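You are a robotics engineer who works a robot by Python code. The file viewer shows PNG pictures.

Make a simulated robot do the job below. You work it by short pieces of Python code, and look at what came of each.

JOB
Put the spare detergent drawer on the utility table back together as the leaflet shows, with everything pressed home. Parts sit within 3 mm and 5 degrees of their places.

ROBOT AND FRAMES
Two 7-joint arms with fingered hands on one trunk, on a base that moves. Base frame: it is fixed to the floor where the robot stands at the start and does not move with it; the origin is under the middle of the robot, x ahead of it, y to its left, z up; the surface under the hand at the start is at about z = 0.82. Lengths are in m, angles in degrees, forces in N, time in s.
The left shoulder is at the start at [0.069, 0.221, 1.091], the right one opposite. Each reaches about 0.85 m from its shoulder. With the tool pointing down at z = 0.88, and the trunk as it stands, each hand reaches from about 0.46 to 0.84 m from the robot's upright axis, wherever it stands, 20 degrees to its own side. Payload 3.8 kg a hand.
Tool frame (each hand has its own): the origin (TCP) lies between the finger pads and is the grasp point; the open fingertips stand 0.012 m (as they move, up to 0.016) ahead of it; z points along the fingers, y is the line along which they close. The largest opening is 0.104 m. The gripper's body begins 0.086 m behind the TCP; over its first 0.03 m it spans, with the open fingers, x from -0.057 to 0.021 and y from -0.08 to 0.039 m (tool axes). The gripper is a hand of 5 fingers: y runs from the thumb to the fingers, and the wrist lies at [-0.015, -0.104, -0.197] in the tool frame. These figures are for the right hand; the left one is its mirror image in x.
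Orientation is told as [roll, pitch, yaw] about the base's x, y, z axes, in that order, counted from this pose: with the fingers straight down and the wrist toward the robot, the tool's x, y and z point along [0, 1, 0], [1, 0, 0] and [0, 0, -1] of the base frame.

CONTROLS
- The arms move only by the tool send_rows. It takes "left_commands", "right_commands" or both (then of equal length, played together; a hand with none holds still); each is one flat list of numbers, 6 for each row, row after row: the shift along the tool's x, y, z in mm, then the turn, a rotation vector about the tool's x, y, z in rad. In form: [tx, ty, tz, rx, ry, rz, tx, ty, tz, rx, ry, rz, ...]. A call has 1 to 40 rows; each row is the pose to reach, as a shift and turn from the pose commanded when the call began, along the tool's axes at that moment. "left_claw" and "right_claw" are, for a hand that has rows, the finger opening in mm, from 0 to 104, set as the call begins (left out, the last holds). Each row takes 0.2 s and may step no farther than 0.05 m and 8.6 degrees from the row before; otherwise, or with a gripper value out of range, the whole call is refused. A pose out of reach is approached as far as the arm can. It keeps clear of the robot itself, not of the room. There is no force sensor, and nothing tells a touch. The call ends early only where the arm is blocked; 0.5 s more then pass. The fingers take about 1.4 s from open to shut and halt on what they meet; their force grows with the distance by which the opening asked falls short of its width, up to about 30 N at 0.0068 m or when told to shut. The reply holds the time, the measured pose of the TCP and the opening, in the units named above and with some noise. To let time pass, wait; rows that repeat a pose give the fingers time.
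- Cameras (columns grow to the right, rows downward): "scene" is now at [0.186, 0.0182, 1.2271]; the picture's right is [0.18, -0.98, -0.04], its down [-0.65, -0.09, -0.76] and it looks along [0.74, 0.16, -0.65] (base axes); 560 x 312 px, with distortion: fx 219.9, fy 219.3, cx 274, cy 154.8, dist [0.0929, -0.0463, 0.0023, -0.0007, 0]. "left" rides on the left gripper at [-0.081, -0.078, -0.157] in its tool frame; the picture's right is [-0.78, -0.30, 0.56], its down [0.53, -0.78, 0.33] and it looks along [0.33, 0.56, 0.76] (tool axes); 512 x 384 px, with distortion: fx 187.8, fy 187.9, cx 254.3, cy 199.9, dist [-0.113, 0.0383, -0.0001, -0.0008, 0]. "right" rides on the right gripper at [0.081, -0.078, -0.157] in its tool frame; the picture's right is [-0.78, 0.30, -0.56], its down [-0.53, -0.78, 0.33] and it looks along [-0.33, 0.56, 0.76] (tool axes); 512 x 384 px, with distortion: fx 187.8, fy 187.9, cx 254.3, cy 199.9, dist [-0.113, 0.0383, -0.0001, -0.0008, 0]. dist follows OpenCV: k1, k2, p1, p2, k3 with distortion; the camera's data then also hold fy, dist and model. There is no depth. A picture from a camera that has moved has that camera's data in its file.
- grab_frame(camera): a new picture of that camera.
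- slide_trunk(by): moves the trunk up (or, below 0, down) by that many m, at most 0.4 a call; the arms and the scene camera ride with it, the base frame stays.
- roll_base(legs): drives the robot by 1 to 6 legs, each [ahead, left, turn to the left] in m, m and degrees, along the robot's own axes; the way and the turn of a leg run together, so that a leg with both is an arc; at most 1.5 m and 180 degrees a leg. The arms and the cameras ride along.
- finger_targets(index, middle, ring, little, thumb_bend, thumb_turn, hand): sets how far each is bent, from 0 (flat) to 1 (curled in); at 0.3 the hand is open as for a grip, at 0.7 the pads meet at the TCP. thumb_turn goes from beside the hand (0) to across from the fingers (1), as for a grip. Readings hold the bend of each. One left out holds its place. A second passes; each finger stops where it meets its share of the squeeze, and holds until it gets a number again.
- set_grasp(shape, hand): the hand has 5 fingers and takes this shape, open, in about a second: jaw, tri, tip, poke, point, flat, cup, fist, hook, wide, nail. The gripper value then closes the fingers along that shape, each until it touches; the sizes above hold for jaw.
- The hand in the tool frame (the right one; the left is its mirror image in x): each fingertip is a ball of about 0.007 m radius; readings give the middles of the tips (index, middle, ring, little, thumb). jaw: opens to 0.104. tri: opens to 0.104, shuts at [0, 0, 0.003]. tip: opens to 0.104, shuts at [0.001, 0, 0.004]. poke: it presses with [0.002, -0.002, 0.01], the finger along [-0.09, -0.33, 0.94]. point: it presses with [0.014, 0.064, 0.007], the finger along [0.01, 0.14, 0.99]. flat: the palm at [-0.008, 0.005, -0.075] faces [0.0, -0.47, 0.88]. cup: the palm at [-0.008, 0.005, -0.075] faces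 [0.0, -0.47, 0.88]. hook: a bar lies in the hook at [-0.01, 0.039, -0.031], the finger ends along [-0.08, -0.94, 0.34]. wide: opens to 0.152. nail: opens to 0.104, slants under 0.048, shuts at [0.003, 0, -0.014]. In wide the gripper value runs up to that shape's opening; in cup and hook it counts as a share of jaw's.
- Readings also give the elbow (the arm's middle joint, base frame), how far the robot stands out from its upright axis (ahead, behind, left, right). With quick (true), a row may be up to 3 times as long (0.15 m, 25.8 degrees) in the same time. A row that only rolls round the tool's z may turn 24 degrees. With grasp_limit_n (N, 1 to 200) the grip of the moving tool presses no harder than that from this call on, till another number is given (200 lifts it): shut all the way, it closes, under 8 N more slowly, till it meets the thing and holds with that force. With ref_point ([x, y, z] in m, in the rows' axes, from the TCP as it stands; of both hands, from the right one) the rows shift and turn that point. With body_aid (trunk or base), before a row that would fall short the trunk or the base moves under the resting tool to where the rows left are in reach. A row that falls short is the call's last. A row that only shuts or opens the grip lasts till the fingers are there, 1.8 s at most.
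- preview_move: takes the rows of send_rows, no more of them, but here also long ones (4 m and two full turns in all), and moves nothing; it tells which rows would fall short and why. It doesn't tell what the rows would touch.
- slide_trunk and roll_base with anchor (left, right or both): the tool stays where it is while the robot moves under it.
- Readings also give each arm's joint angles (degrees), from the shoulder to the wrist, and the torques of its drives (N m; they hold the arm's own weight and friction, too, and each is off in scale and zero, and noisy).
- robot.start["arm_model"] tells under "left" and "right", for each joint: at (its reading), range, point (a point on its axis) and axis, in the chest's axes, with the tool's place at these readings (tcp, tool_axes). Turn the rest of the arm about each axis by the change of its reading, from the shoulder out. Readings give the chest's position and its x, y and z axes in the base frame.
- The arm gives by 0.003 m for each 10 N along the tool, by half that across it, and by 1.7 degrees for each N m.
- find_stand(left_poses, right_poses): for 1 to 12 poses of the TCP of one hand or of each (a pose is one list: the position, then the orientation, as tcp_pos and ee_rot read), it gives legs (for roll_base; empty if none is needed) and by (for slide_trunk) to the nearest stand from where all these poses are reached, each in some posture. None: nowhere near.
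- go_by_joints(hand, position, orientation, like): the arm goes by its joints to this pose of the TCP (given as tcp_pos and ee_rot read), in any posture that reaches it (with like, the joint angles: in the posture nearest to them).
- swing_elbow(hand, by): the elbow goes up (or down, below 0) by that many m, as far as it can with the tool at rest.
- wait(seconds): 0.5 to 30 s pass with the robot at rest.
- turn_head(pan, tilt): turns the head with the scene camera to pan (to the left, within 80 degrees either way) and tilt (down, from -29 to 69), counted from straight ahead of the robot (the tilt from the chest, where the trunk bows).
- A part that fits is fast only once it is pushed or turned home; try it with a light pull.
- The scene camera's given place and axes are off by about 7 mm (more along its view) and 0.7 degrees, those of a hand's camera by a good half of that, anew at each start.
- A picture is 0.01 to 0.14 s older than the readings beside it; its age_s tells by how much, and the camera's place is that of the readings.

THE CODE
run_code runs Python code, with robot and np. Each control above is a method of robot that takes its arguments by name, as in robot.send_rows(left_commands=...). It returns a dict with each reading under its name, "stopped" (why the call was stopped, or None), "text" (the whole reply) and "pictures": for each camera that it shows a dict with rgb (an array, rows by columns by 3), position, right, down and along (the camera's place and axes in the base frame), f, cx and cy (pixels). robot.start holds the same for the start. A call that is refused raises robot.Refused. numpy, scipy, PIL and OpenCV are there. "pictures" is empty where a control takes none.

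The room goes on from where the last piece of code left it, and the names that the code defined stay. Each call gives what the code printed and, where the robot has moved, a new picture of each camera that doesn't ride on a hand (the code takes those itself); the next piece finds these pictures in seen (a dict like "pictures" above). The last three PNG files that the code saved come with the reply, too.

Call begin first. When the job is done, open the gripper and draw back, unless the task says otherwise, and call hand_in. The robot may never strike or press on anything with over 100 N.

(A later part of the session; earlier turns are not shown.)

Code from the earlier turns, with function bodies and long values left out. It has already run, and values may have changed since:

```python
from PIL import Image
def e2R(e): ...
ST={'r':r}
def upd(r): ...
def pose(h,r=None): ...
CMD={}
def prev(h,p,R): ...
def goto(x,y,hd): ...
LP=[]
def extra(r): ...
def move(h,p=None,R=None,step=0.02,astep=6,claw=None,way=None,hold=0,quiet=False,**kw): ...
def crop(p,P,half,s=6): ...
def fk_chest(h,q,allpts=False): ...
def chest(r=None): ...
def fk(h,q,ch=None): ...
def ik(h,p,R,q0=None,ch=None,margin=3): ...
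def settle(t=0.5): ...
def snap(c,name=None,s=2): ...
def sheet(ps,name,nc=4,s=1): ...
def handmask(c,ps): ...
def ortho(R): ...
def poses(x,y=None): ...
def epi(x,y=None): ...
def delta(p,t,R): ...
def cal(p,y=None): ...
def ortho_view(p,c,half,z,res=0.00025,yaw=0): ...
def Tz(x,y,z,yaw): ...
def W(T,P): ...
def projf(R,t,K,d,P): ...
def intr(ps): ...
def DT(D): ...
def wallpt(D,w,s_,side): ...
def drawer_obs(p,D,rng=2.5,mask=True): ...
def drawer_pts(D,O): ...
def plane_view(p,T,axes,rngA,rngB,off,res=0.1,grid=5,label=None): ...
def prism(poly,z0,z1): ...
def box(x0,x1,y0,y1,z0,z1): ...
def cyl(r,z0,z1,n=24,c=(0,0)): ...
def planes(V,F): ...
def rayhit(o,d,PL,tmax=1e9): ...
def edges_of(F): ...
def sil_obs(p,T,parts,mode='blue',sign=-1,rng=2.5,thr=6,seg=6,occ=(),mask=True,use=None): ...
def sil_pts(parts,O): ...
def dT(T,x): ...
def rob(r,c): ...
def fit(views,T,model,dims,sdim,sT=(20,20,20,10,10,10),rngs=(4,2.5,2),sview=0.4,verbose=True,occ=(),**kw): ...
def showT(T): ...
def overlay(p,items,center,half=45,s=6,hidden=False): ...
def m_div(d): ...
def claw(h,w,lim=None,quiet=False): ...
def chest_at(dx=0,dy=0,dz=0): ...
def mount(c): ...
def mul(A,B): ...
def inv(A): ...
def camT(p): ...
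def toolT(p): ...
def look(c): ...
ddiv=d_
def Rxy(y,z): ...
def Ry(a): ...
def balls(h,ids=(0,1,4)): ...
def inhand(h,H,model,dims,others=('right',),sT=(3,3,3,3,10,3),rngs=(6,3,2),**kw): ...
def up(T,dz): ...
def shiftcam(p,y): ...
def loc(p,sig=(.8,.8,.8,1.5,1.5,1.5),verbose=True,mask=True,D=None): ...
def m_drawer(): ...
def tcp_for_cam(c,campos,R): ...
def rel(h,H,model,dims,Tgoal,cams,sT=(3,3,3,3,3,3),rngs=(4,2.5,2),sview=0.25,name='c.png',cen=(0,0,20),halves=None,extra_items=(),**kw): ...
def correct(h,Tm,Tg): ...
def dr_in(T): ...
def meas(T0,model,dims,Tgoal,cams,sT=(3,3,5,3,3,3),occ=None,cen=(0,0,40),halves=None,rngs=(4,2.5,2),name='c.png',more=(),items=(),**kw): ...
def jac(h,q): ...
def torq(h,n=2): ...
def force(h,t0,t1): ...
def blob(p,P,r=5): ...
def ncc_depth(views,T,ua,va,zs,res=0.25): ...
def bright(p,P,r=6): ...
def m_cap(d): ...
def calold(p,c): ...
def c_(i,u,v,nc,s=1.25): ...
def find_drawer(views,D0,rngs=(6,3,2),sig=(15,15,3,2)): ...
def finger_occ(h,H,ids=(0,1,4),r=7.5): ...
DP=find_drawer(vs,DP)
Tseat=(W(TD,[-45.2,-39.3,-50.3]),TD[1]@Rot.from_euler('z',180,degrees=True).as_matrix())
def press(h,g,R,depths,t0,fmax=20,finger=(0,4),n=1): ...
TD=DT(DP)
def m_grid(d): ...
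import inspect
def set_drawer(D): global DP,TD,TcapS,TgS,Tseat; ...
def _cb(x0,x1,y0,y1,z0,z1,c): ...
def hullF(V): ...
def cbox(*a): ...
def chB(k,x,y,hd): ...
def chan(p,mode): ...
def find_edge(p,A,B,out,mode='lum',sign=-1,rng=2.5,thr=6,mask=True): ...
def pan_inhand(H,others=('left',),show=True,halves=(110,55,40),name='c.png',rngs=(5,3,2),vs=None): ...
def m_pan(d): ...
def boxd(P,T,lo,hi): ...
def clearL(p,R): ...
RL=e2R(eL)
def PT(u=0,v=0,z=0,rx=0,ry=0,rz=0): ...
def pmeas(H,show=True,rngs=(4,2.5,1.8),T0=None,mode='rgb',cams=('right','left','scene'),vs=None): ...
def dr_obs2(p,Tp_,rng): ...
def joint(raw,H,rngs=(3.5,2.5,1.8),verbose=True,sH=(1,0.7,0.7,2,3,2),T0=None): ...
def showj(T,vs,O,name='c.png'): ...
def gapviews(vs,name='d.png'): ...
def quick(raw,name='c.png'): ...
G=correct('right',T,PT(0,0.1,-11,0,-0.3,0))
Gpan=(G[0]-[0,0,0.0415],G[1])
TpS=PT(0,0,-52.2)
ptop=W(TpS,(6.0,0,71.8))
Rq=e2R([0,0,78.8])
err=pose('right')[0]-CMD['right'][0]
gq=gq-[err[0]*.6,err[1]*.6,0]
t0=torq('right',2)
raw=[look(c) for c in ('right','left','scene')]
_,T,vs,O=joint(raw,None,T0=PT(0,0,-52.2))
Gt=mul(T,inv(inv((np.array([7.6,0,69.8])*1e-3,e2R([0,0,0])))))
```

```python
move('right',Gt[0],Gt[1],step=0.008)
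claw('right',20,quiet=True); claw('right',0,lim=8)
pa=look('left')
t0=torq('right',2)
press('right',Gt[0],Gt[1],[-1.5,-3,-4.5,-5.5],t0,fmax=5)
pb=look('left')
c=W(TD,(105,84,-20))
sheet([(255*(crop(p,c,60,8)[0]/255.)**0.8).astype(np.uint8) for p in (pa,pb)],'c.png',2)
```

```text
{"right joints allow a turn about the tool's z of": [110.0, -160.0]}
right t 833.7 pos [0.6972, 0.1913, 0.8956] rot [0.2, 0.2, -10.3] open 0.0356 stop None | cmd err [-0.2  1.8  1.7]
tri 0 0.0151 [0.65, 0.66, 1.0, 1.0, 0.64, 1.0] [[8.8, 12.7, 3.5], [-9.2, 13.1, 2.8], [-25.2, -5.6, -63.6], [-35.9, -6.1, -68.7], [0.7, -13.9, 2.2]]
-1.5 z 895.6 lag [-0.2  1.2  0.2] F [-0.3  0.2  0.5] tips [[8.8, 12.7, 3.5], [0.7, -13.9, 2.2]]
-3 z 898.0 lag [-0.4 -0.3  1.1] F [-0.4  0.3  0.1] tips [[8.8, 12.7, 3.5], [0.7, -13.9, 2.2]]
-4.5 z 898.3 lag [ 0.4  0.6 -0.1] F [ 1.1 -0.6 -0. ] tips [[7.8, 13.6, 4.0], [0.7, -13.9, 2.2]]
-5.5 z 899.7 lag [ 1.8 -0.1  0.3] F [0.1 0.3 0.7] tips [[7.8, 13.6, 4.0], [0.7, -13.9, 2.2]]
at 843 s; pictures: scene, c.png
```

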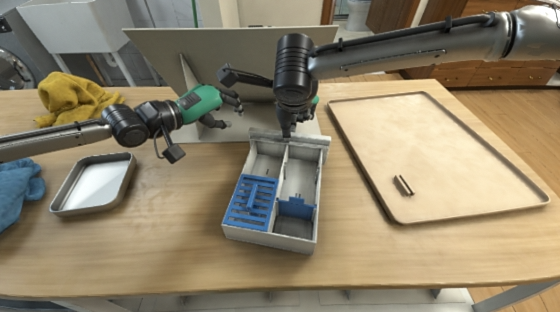

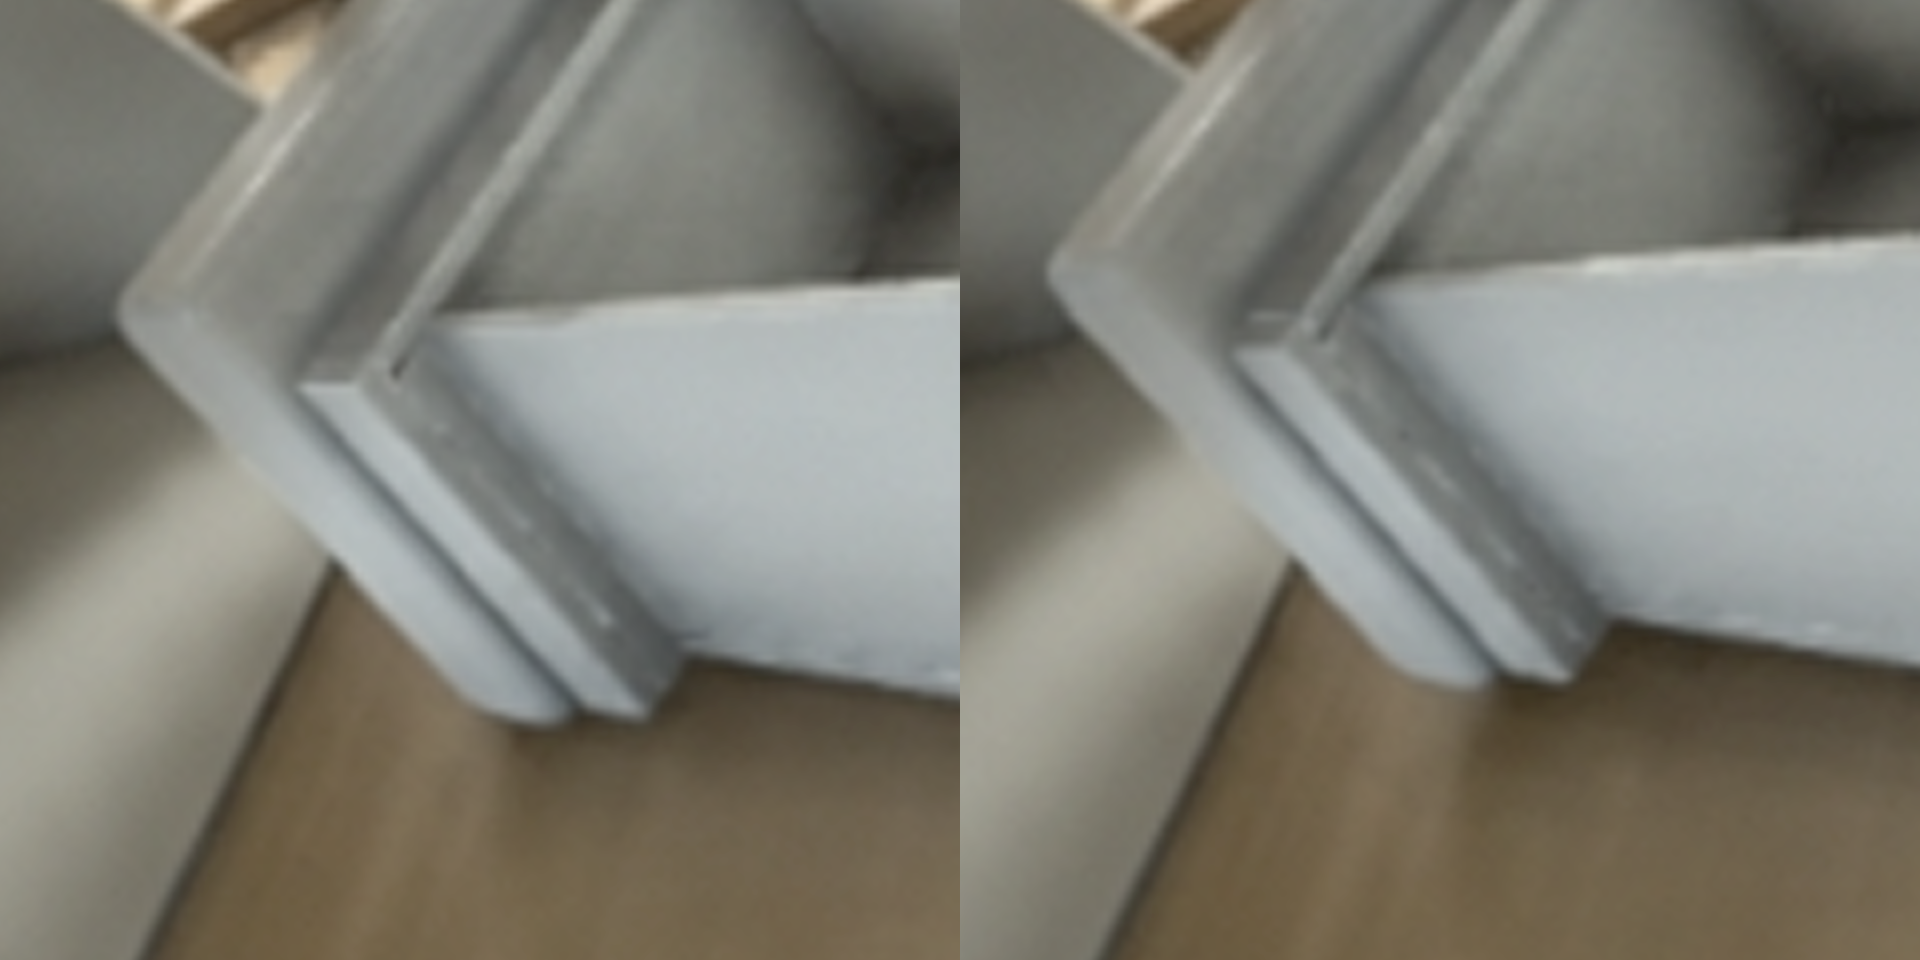

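```python
move('right',Gt[0]-[0,0,0.0005],Gt[1],step=0.001)
claw('right',36)
move('right',Gt[0]+[0,0,0.06],Gt[1],step=0.01)
def ispic(p): return isinstance(p,dict) and 'rgb' in p
for k,v in list(globals().items()):
    if k.startswith('_'): continue
    if ispic(v) and v['position'][0]>0.95: print(k,v.get('cam'),np.round(v['position'],2),np.round(v['along'],2))
    elif isinstance(v,(list,tuple)) and len(v) and all(ispic(x) for x in v) and any(x['position'][0]>0.95 for x in v): print(k,[(x.get('cam'),np.round(x['position'],2).tolist()) for x in v])
    elif isinstance(v,dict) and len(v) and all(ispic(x) for x in v.values()) and any(x['position'][0]>0.95 for x in v.values()): print(k,[(kk,np.round(x['position'],2).tolist()) for kk,x in v.items()])
import glob; print(glob.glob('*.png'))
```

```text
{"right joints allow a turn about the tool's z of": [110.0, -160.0]}
right t 845.1 pos [0.6976, 0.1905, 0.894] rot [0.2, 0.2, -10.4] open 0.015 stop None | cmd err [0.2 1.  0.6]
tri 36 0.0358 [0.56, 0.57, 0.95, 0.96, 0.56, 1.0] [[9.3, 24.8, 4.3], [-7.9, 24.7, 3.6], [-24.9, -6.8, -55.1], [-35.5, -8.2, -62.1], [0.6, -25.5, 2.9]]
{"right joints allow a turn about the tool's z of": [110.0, -160.0]}
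right t 849.4 pos [0.6965, 0.1901, 0.9541] rot [0.2, 0.2, -10.4] open 0.0358 stop None | cmd err [-0.9  0.6  0.2]
v [('left', [1.04, -0.21, 1.14]), ('left', [0.99, -0.22, 1.04]), ('left', [0.97, -0.22, 0.99]), ('left', [1.13, 0.03, 1.28]), ('left', [1.11, -0.0, 1.26]), ('right', [1.13, 0.3, 1.24]), ('scene', [1.33, 0.19, 1.23])]
S1 None [ 1.57 -0.84  1.23] [-0.13  0.73 -0.67]
S2 None [1.33 0.18 1.23] [-0.77  0.23 -0.6 ]
R2 None [1.13 0.3  1.24] [-0.68  0.33 -0.66]
L2 None [1.13 0.03 1.28] [-0.56 -0.33 -0.76]
LP [(None, [1.01, 0.2, 1.05]), (None, [1.01, 0.39, 1.04]), (None, [1.06, 0.39, 0.95]), (None, [1.06, 0.2, 0.95]), (None, [1.08, 0.1, 0.94]), (None, [1.02, 0.1, 1.03]), (None, [1.02, 0.3, 1.03]), (None, [1.07, 0.27, 0.94])]
P1 None [ 1.04 -0.21  1.14] [-0.63  0.42 -0.65]
P2 None [ 0.99 -0.22  1.04] [-0.79  0.54 -0.3 ]
P3 None [ 0.97 -0.23  0.99] [-0.83  0.52 -0.19]
L3 None [1.12 0.   1.26] [-0.73 -0.27 -0.62]
FP [('left', [1.04, -0.21, 1.14]), ('left', [0.99, -0.22, 1.04]), ('left', [0.97, -0.22, 0.99]), ('left', [1.13, 0.03, 1.28]), ('left', [1.11, -0.0, 1.26]), ('right', [1.13, 0.3, 1.24]), ('scene', [1.33, 0.19, 1.23])]
['leaf2.png', 'leaf.png', 'raw.png', 'c2.png', 'c.png', 'scene.png', 'd.png', 'left.png', 'pan.png', 'right.png']
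at 849 s; pictures: scene
```

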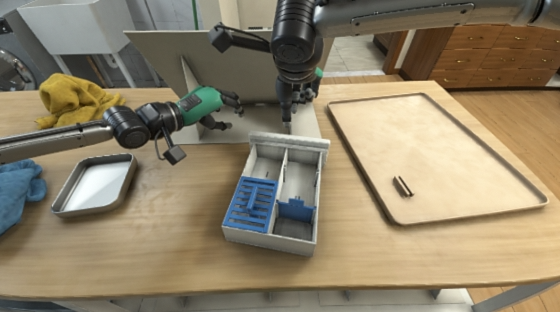

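```python
for n in ('leaf.png','leaf2.png'):
    im=Image.open(n); print(n,im.size); im.copy().save('re_'+n)
sheet([p['rgb'] for p in LP],'c.png',4)
```

```text
leaf.png (1800, 1000)
leaf2.png (1800, 1000)
at 849 s; pictures: re_leaf.png, re_leaf2.png
```

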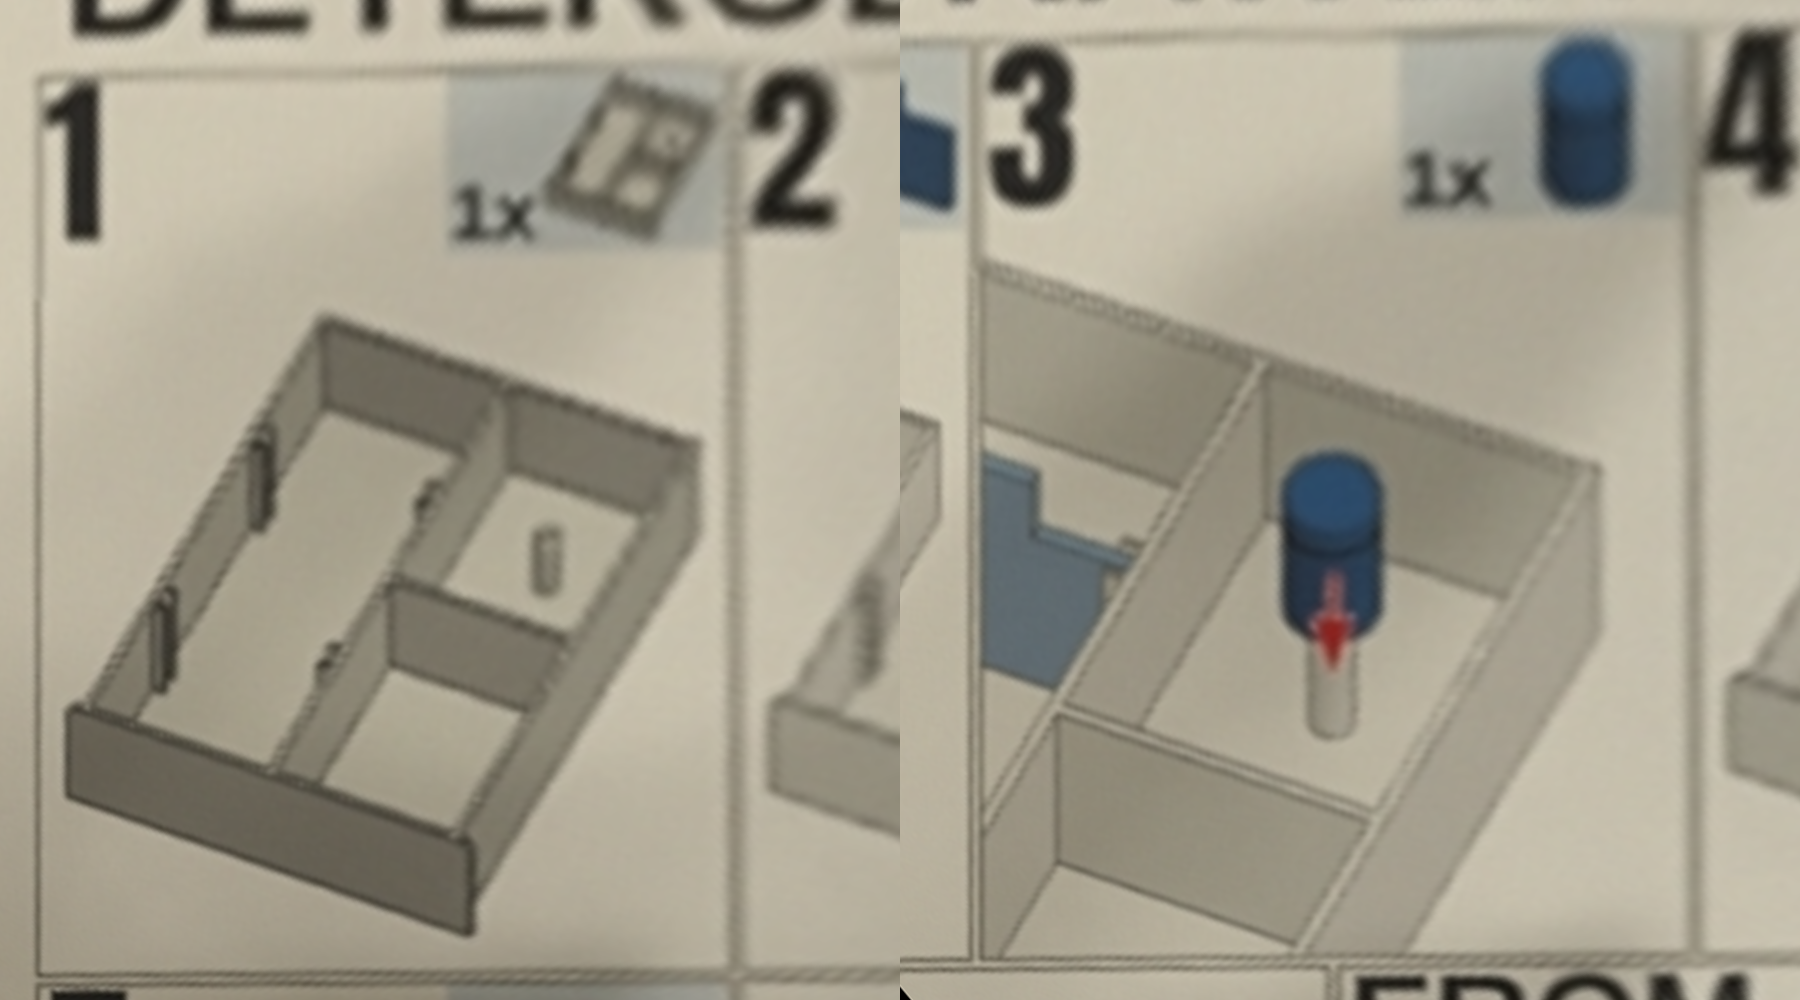

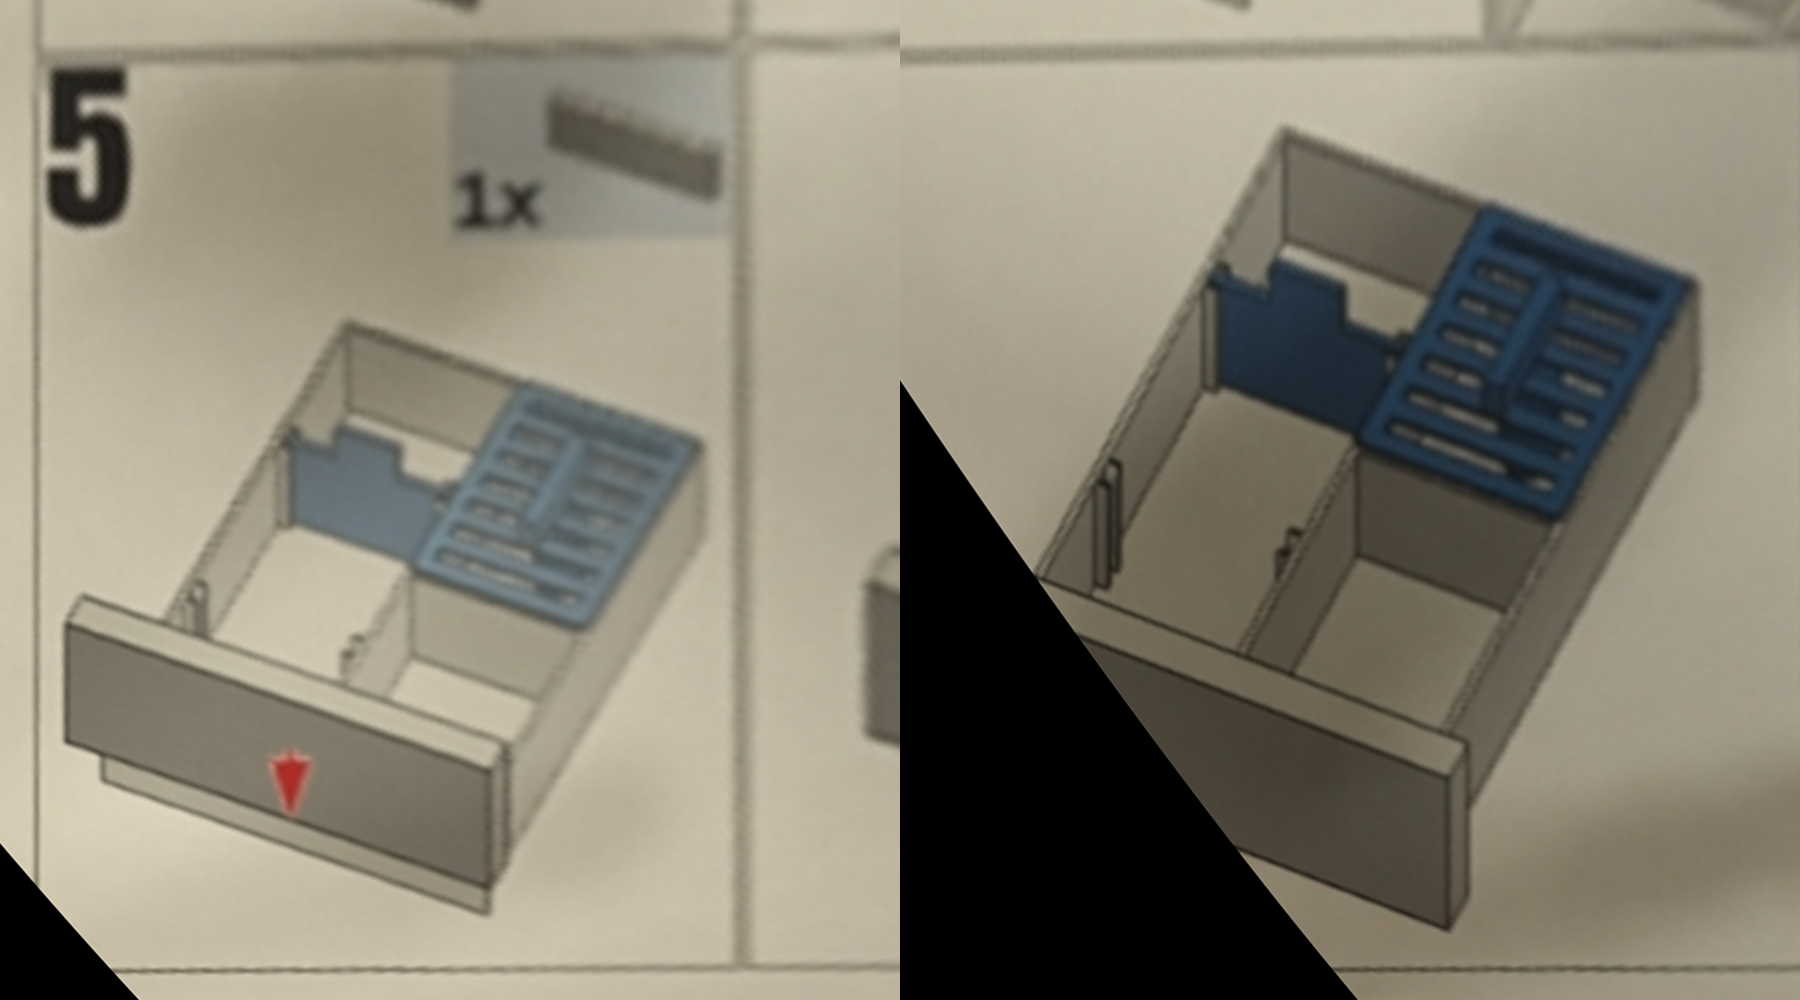

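```python
sheet([LP[i]['rgb'] for i in (0,1,2,3)],'c.png',2,s=1.9)
sheet([LP[i]['rgb'] for i in (4,5,6,7)],'d.png',2,s=1.9)
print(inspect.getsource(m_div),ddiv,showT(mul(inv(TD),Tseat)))
```

```text
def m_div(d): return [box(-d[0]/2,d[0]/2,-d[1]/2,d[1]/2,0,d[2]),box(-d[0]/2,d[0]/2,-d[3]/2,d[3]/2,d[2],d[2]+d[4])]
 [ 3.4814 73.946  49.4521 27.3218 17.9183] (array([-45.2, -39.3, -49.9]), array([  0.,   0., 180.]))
at 849 s; pictures: c.png, d.png
```

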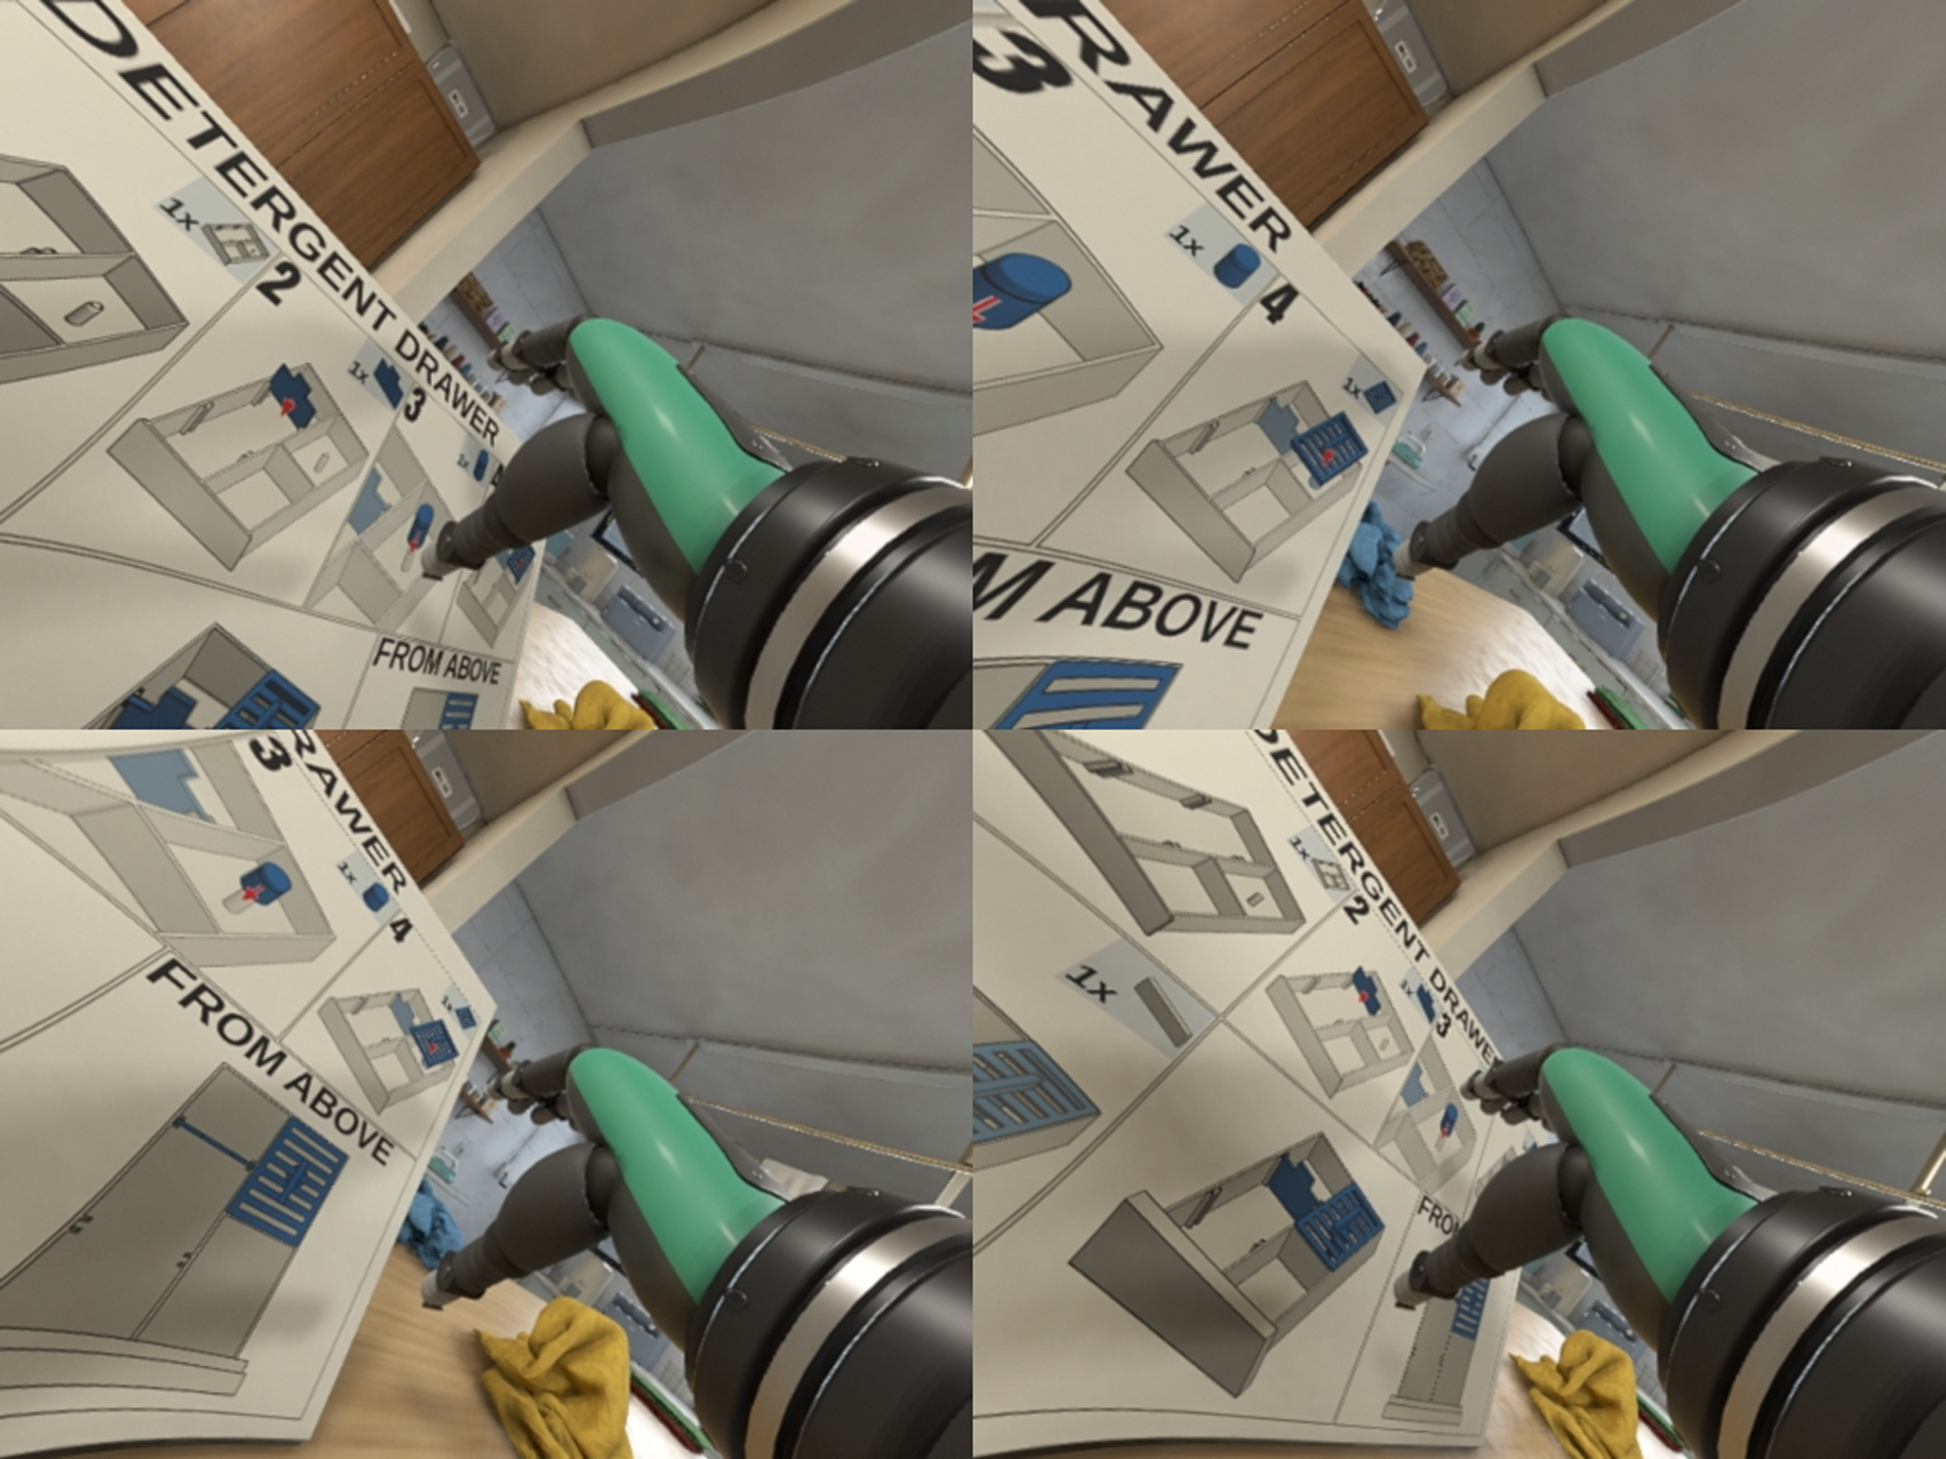

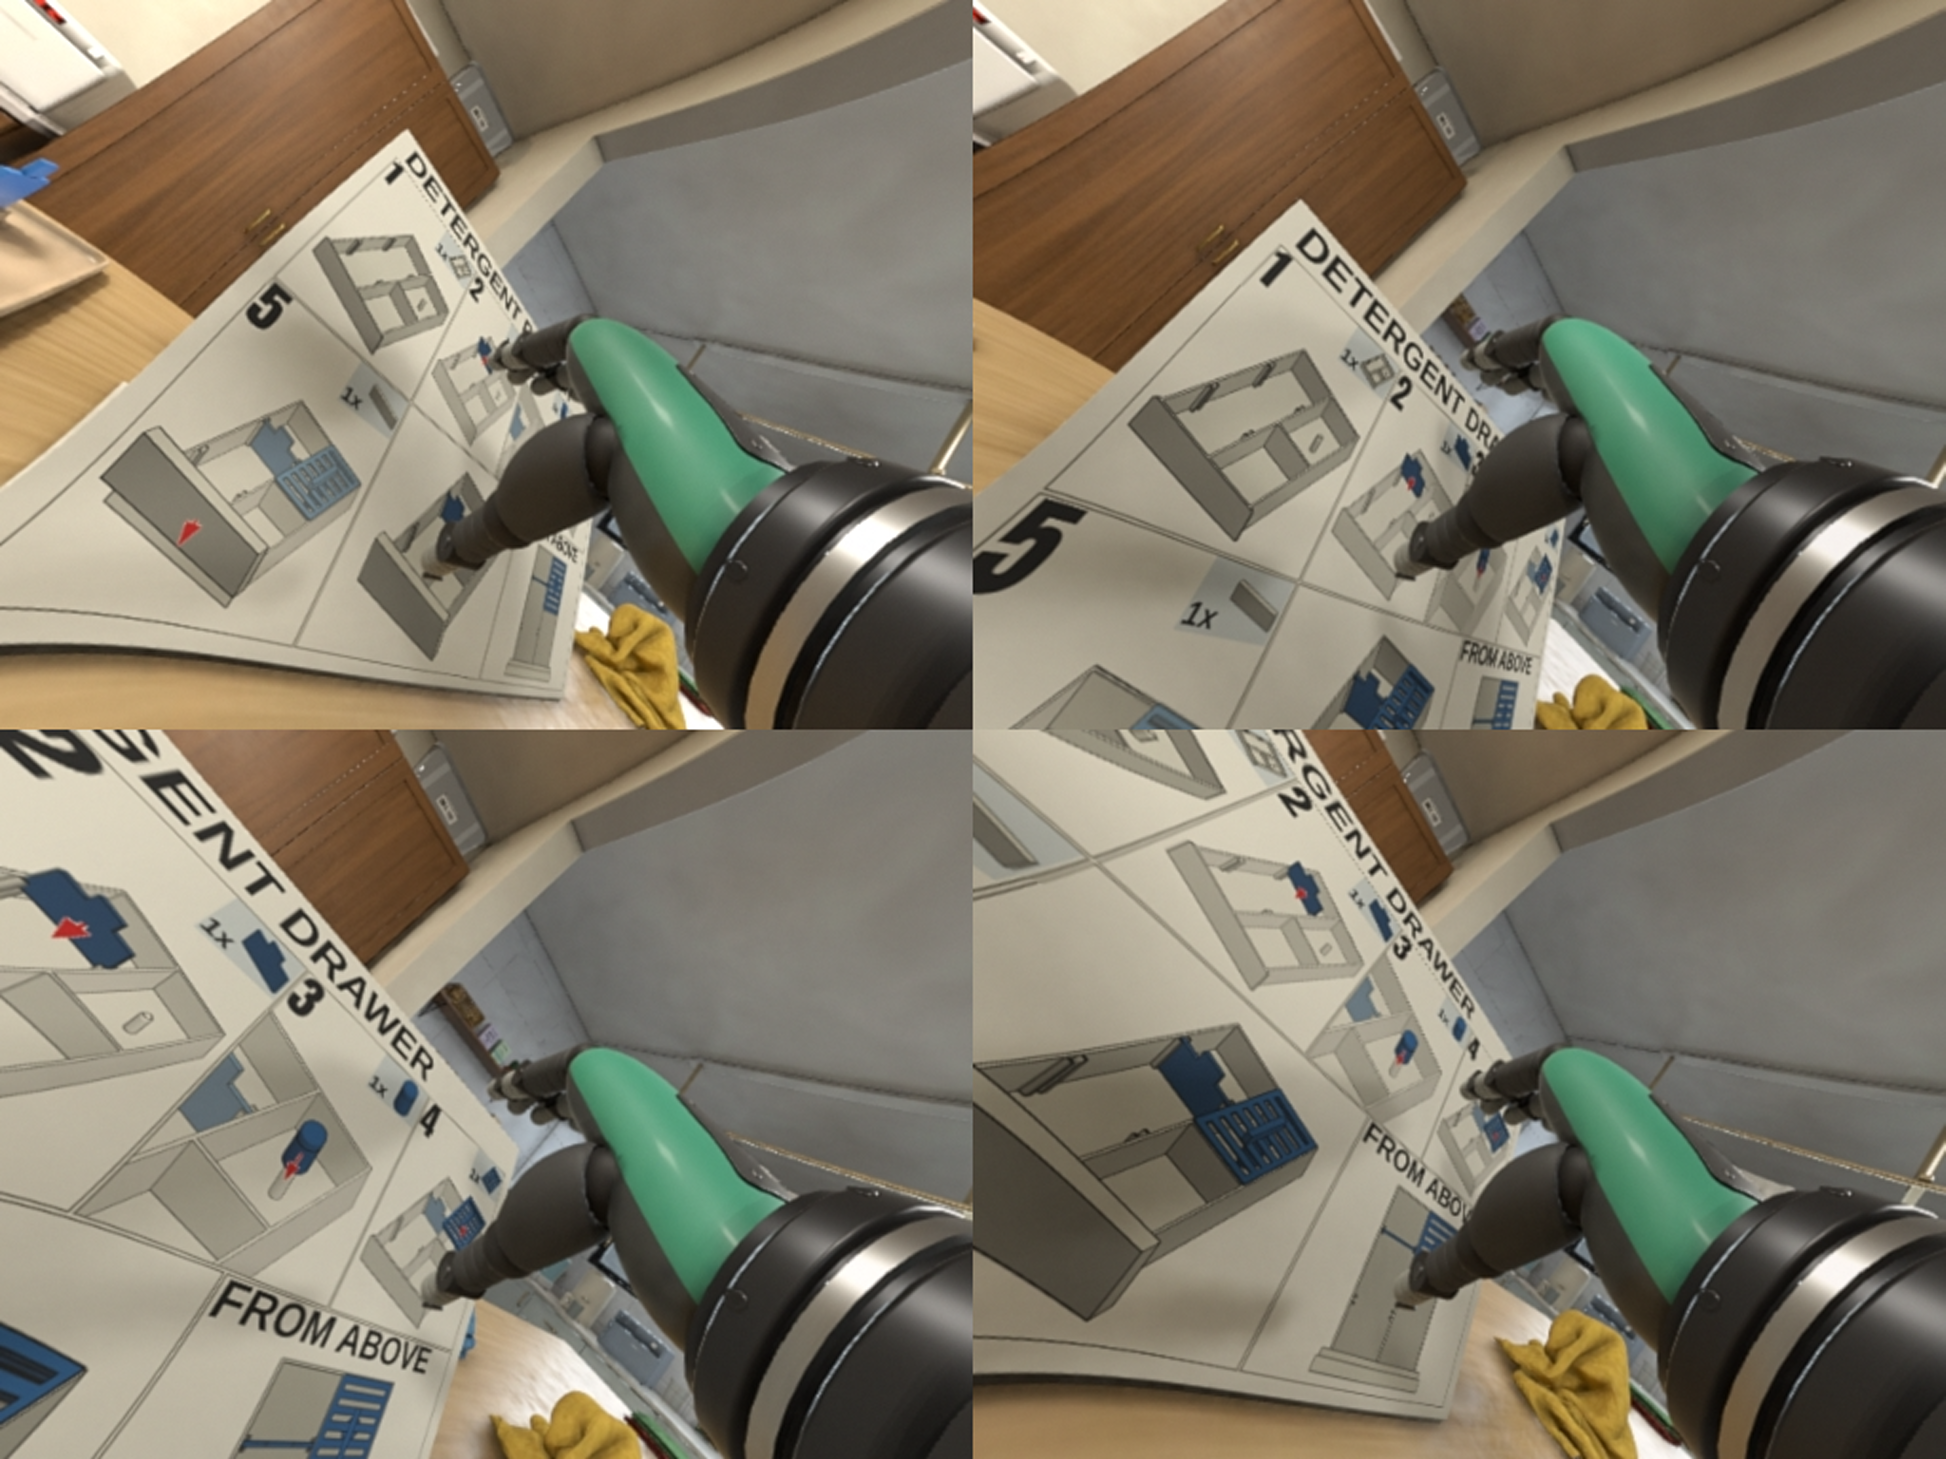

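```python
move('right',Gt[0]+[0,0,0.10])
move('left',way=[(np.array([0.70,0.35,0.93]),RL),(np.array([0.66,0.37,0.99]),RL)]); print(ST['r']['left_elbow'])
goto(0.075,0.20,0)
r=ST['r']; print(r['right_tcp_pos'],r['left_tcp_pos'],r['right_elbow'],r['left_elbow'])
dtop=W(Tseat,(0,0,67.4)); print(dtop)
print(prev('right',dtop+[0,0,0.07],Rq))
move('right',dtop+[0,0,0.07],Rq,astep=6); print(ST['r']['right_elbow'],ST['r']['right_joint angles'])
raw=[look(c) for c in ('right','left','scene')]
X=set_drawer(find_drawer(raw,DP)); print(DP[:4])
Tdv,vs=meas(Tseat,m_div,ddiv,Tseat,['right','left','scene'],cen=(0,0,45),halves=[60,50,35])
```

```text
{"right joints allow a turn about the tool's z of": [100.0, -150.0]}
right t 850.3 pos [0.6967, 0.1896, 0.9946] rot [0.2, 0.2, -10.3] open 0.0358 stop None | cmd err [-0.7  0.1  0.7]
{"left joints allow a turn about the tool's z of": [0.0, 0.0]}
left t 852.4 pos [0.6591, 0.3677, 0.9901] rot [10.0, -39.8, -52.5] open 0.0229 stop None | cmd err [-0.9 -2.3  0.1]
[0.2655, 0.7254, 1.0966]
None [0.0744, 0.1987, -0.0] 853.9
[0.6381, 0.1696, 0.993] [0.6015, 0.3476, 0.9886] [0.3893, -0.1225, 1.2161] [0.2027, 0.7049, 1.093]
[0.53   0.1819 0.8937]
every row is in reach
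right fingertips at the last pose, as now bent (base frame): [[0.527, 0.207, 0.961], [0.543, 0.204, 0.961], [0.554, 0.169, 1.02], [0.564, 0.166, 1.027], [0.525, 0.156, 0.962]]
{"right joints allow a turn about the tool's z of": [210.0, -160.0]}
right t 857.3 pos [0.53, 0.1801, 0.9647] rot [-0.1, 0.0, 78.9] open 0.0358 stop None | cmd err [-0.  -1.8  1. ]
[0.3619, -0.2081, 1.1448] [111.4, 45.8, -92.0, 111.1, 108.2, -56.6, -16.0]
drawer [26, 57, 58] med 0.22 shift [-1.38 -1.27 -0.93  0.07]
[580.4683 210.6236 875.2507 -10.8544]
loc right 23 in 14 med 0.23 [ 0.6 -0.4 -0.6 -0.   0.7  0.5]
loc left 45 in 34 med 0.09 [ 0.1  0.6 -0.6  0.4  0.5 -1. ]
loc scene 56 in 39 med 0.16 [ 0.4 -0.4  0.2  0.2  0.3  0.1]
n [18, 15, 24] med 0.12 d [-0.17 -0.39 -0.33 -0.81  0.05  0.38] sd [0.29 1.04 0.42 0.93 0.19 0.6 ] dims [ 3.48 73.95 49.45 27.32 17.92]
part in goal frame (array([-0.2, -0.4, -0.3]), array([-0.81,  0.05,  0.38]))
at 857 s; pictures: scene, c.png
```

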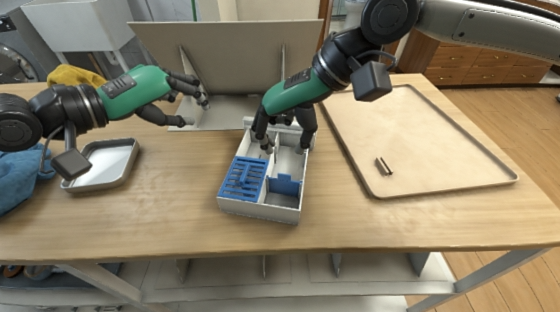

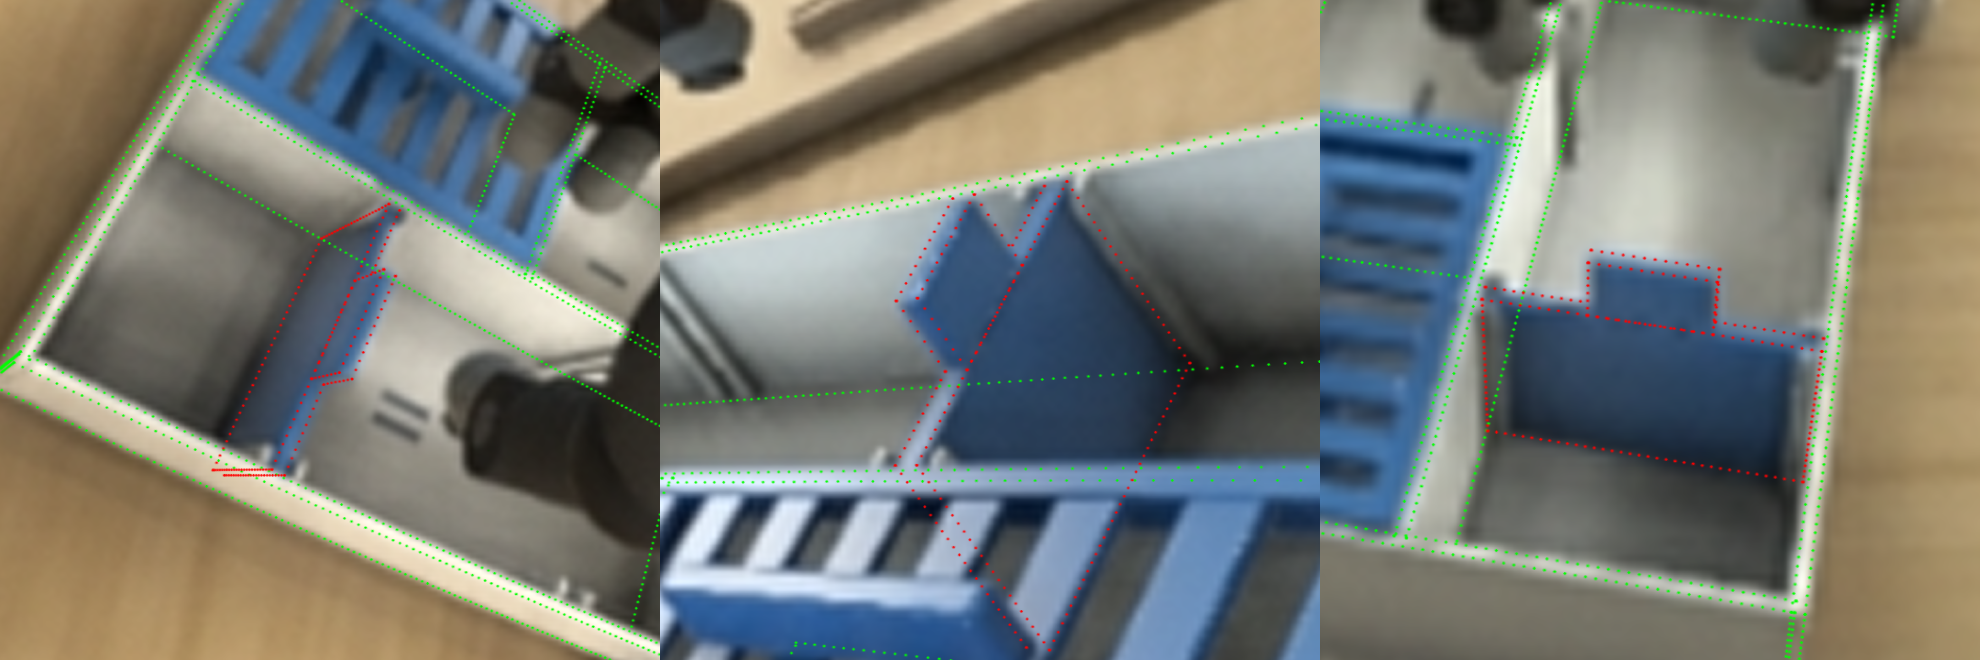

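```python
upd(robot.set_grasp(shape='tip',hand='right')); claw('right',3,lim=30)
dtop=W(Tdv,(0,0,67.4)); gq=dtop+[0,0,0.0125]
move('right',gq+[0,0,0.005],Rq,step=0.01); settle()
tp=np.array(ST['r']['right_fingertips'])[[0,4]].mean(0); P=pose('right'); mid=P[0]+P[1]@tp
off=(mid-dtop); off[2]=0; print(np.round(off*1000,1)); gq=gq-off*0.7
t0=torq('right',2)
press('right',gq,Rq,[-2,0,2,4,6,8,10,12,14,16],t0,fmax=20)
move('right',gq+[0,0,0.003],Rq,step=0.0015)
move('right',gq+[0,0,0.06],Rq,step=0.01)
Tdv,vs=meas(Tseat,m_div,ddiv,Tseat,['right','left','scene'],cen=(0,0,45),halves=[60,50,35])
```

```text
tip 3 0.0011 [0.68, 0.93, 0.95, 0.96, 0.69, 1.0] [[1.0, 7.8, 3.2], [-9.1, -5.0, -46.8], [-24.9, -6.8, -55.1], [-35.5, -8.2, -62.1], [0.0, -9.1, 2.5]]
{"right joints allow a turn about the tool's z of": [200.0, -160.0]}
right t 864.2 pos [0.5285, 0.1796, 0.9121] rot [0.1, 0.0, 78.7] open 0.0011 stop None | cmd err [-0.2 -0.4  2.1]
[-0.5 -0.8  0. ]
-2 z 908.0 lag [ 1.6 -0.7  1. ] F [-0.2 -0.5  0.3] tips [[1.0, 7.8, 3.2], [0.0, -9.1, 2.5]]
0 z 905.5 lag [ 1.  -0.7  0.5] F [-0.2 -0.1  0.1] tips [[1.0, 7.8, 3.2], [0.0, -9.1, 2.5]]
2 z 905.3 lag [ 0.6 -1.1  2.3] F [ 0.1  0.4 -2.2] tips [[1.1, 9.0, 3.8], [0.0, -9.1, 2.5]]
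4 z 904.2 lag [ 0.5 -1.   3.2] F [-0.5 -1.4 -4.3] tips [[1.1, 9.0, 3.8], [0.0, -9.1, 2.5]]
6 z 903.8 lag [0.4 0.2 4.8] F [ 0.4  0.8 -8.6] tips [[1.6, 8.1, 4.7], [0.9, -10.0, 2.9]]
8 z 903.7 lag [-0.  -0.   6.7] F [  0.4   0.8 -12.8] tips [[0.9, 9.3, 4.4], [0.9, -10.0, 2.9]]
10 z 903.7 lag [ 0.1 -0.   8.7] F [  0.5   0.3 -15. ] tips [[0.9, 9.3, 4.4], [0.9, -10.0, 2.9]]
12 z 903.6 lag [-0.2  0.2 10.6] F [  0.3   0.6 -18.3] tips [[2.2, 8.6, 3.8], [0.9, -10.0, 2.9]]
14 z 903.8 lag [-0.1  0.4 12.8] F [  0.6   1.3 -22.1] tips [[2.2, 8.6, 3.8], [0.9, -10.0, 2.9]]
{"right joints allow a turn about the tool's z of": [170.0, -160.0]}
right t 880.5 pos [0.5294, 0.1802, 0.9084] rot [0.0, 0.1, 78.7] open 0.0049 stop None | cmd err [ 0.4 -0.3  0.4]
{"right joints allow a turn about the tool's z of": [210.0, -160.0]}
right t 882.2 pos [0.5287, 0.1793, 0.9655] rot [-0.1, 0.1, 78.7] open 0.002 stop None | cmd err [-0.3 -1.2  0.5]
loc right 24 in 10 med 0.5 [-0.1  0.5  0.1 -1.  -0.1  0.1]
loc left 40 in 35 med 0.11 [ 0.7  0.1 -1.6  0.7  1.3 -1.4]
loc scene 55 in 37 med 0.17 [ 0.3 -0.3  0.1  0.5  0.6  0.1]
n [19, 15, 24] med 0.18 d [-0.1   0.45 -0.5  -0.35  0.27  0.27] sd [0.31 1.06 0.43 0.93 0.21 0.62] dims [ 3.48 73.95 49.45 27.32 17.92]
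part in goal frame (array([-0.1,  0.4, -0.5]), array([-0.35,  0.27,  0.27]))
at 882 s; pictures: scene, c.png
```

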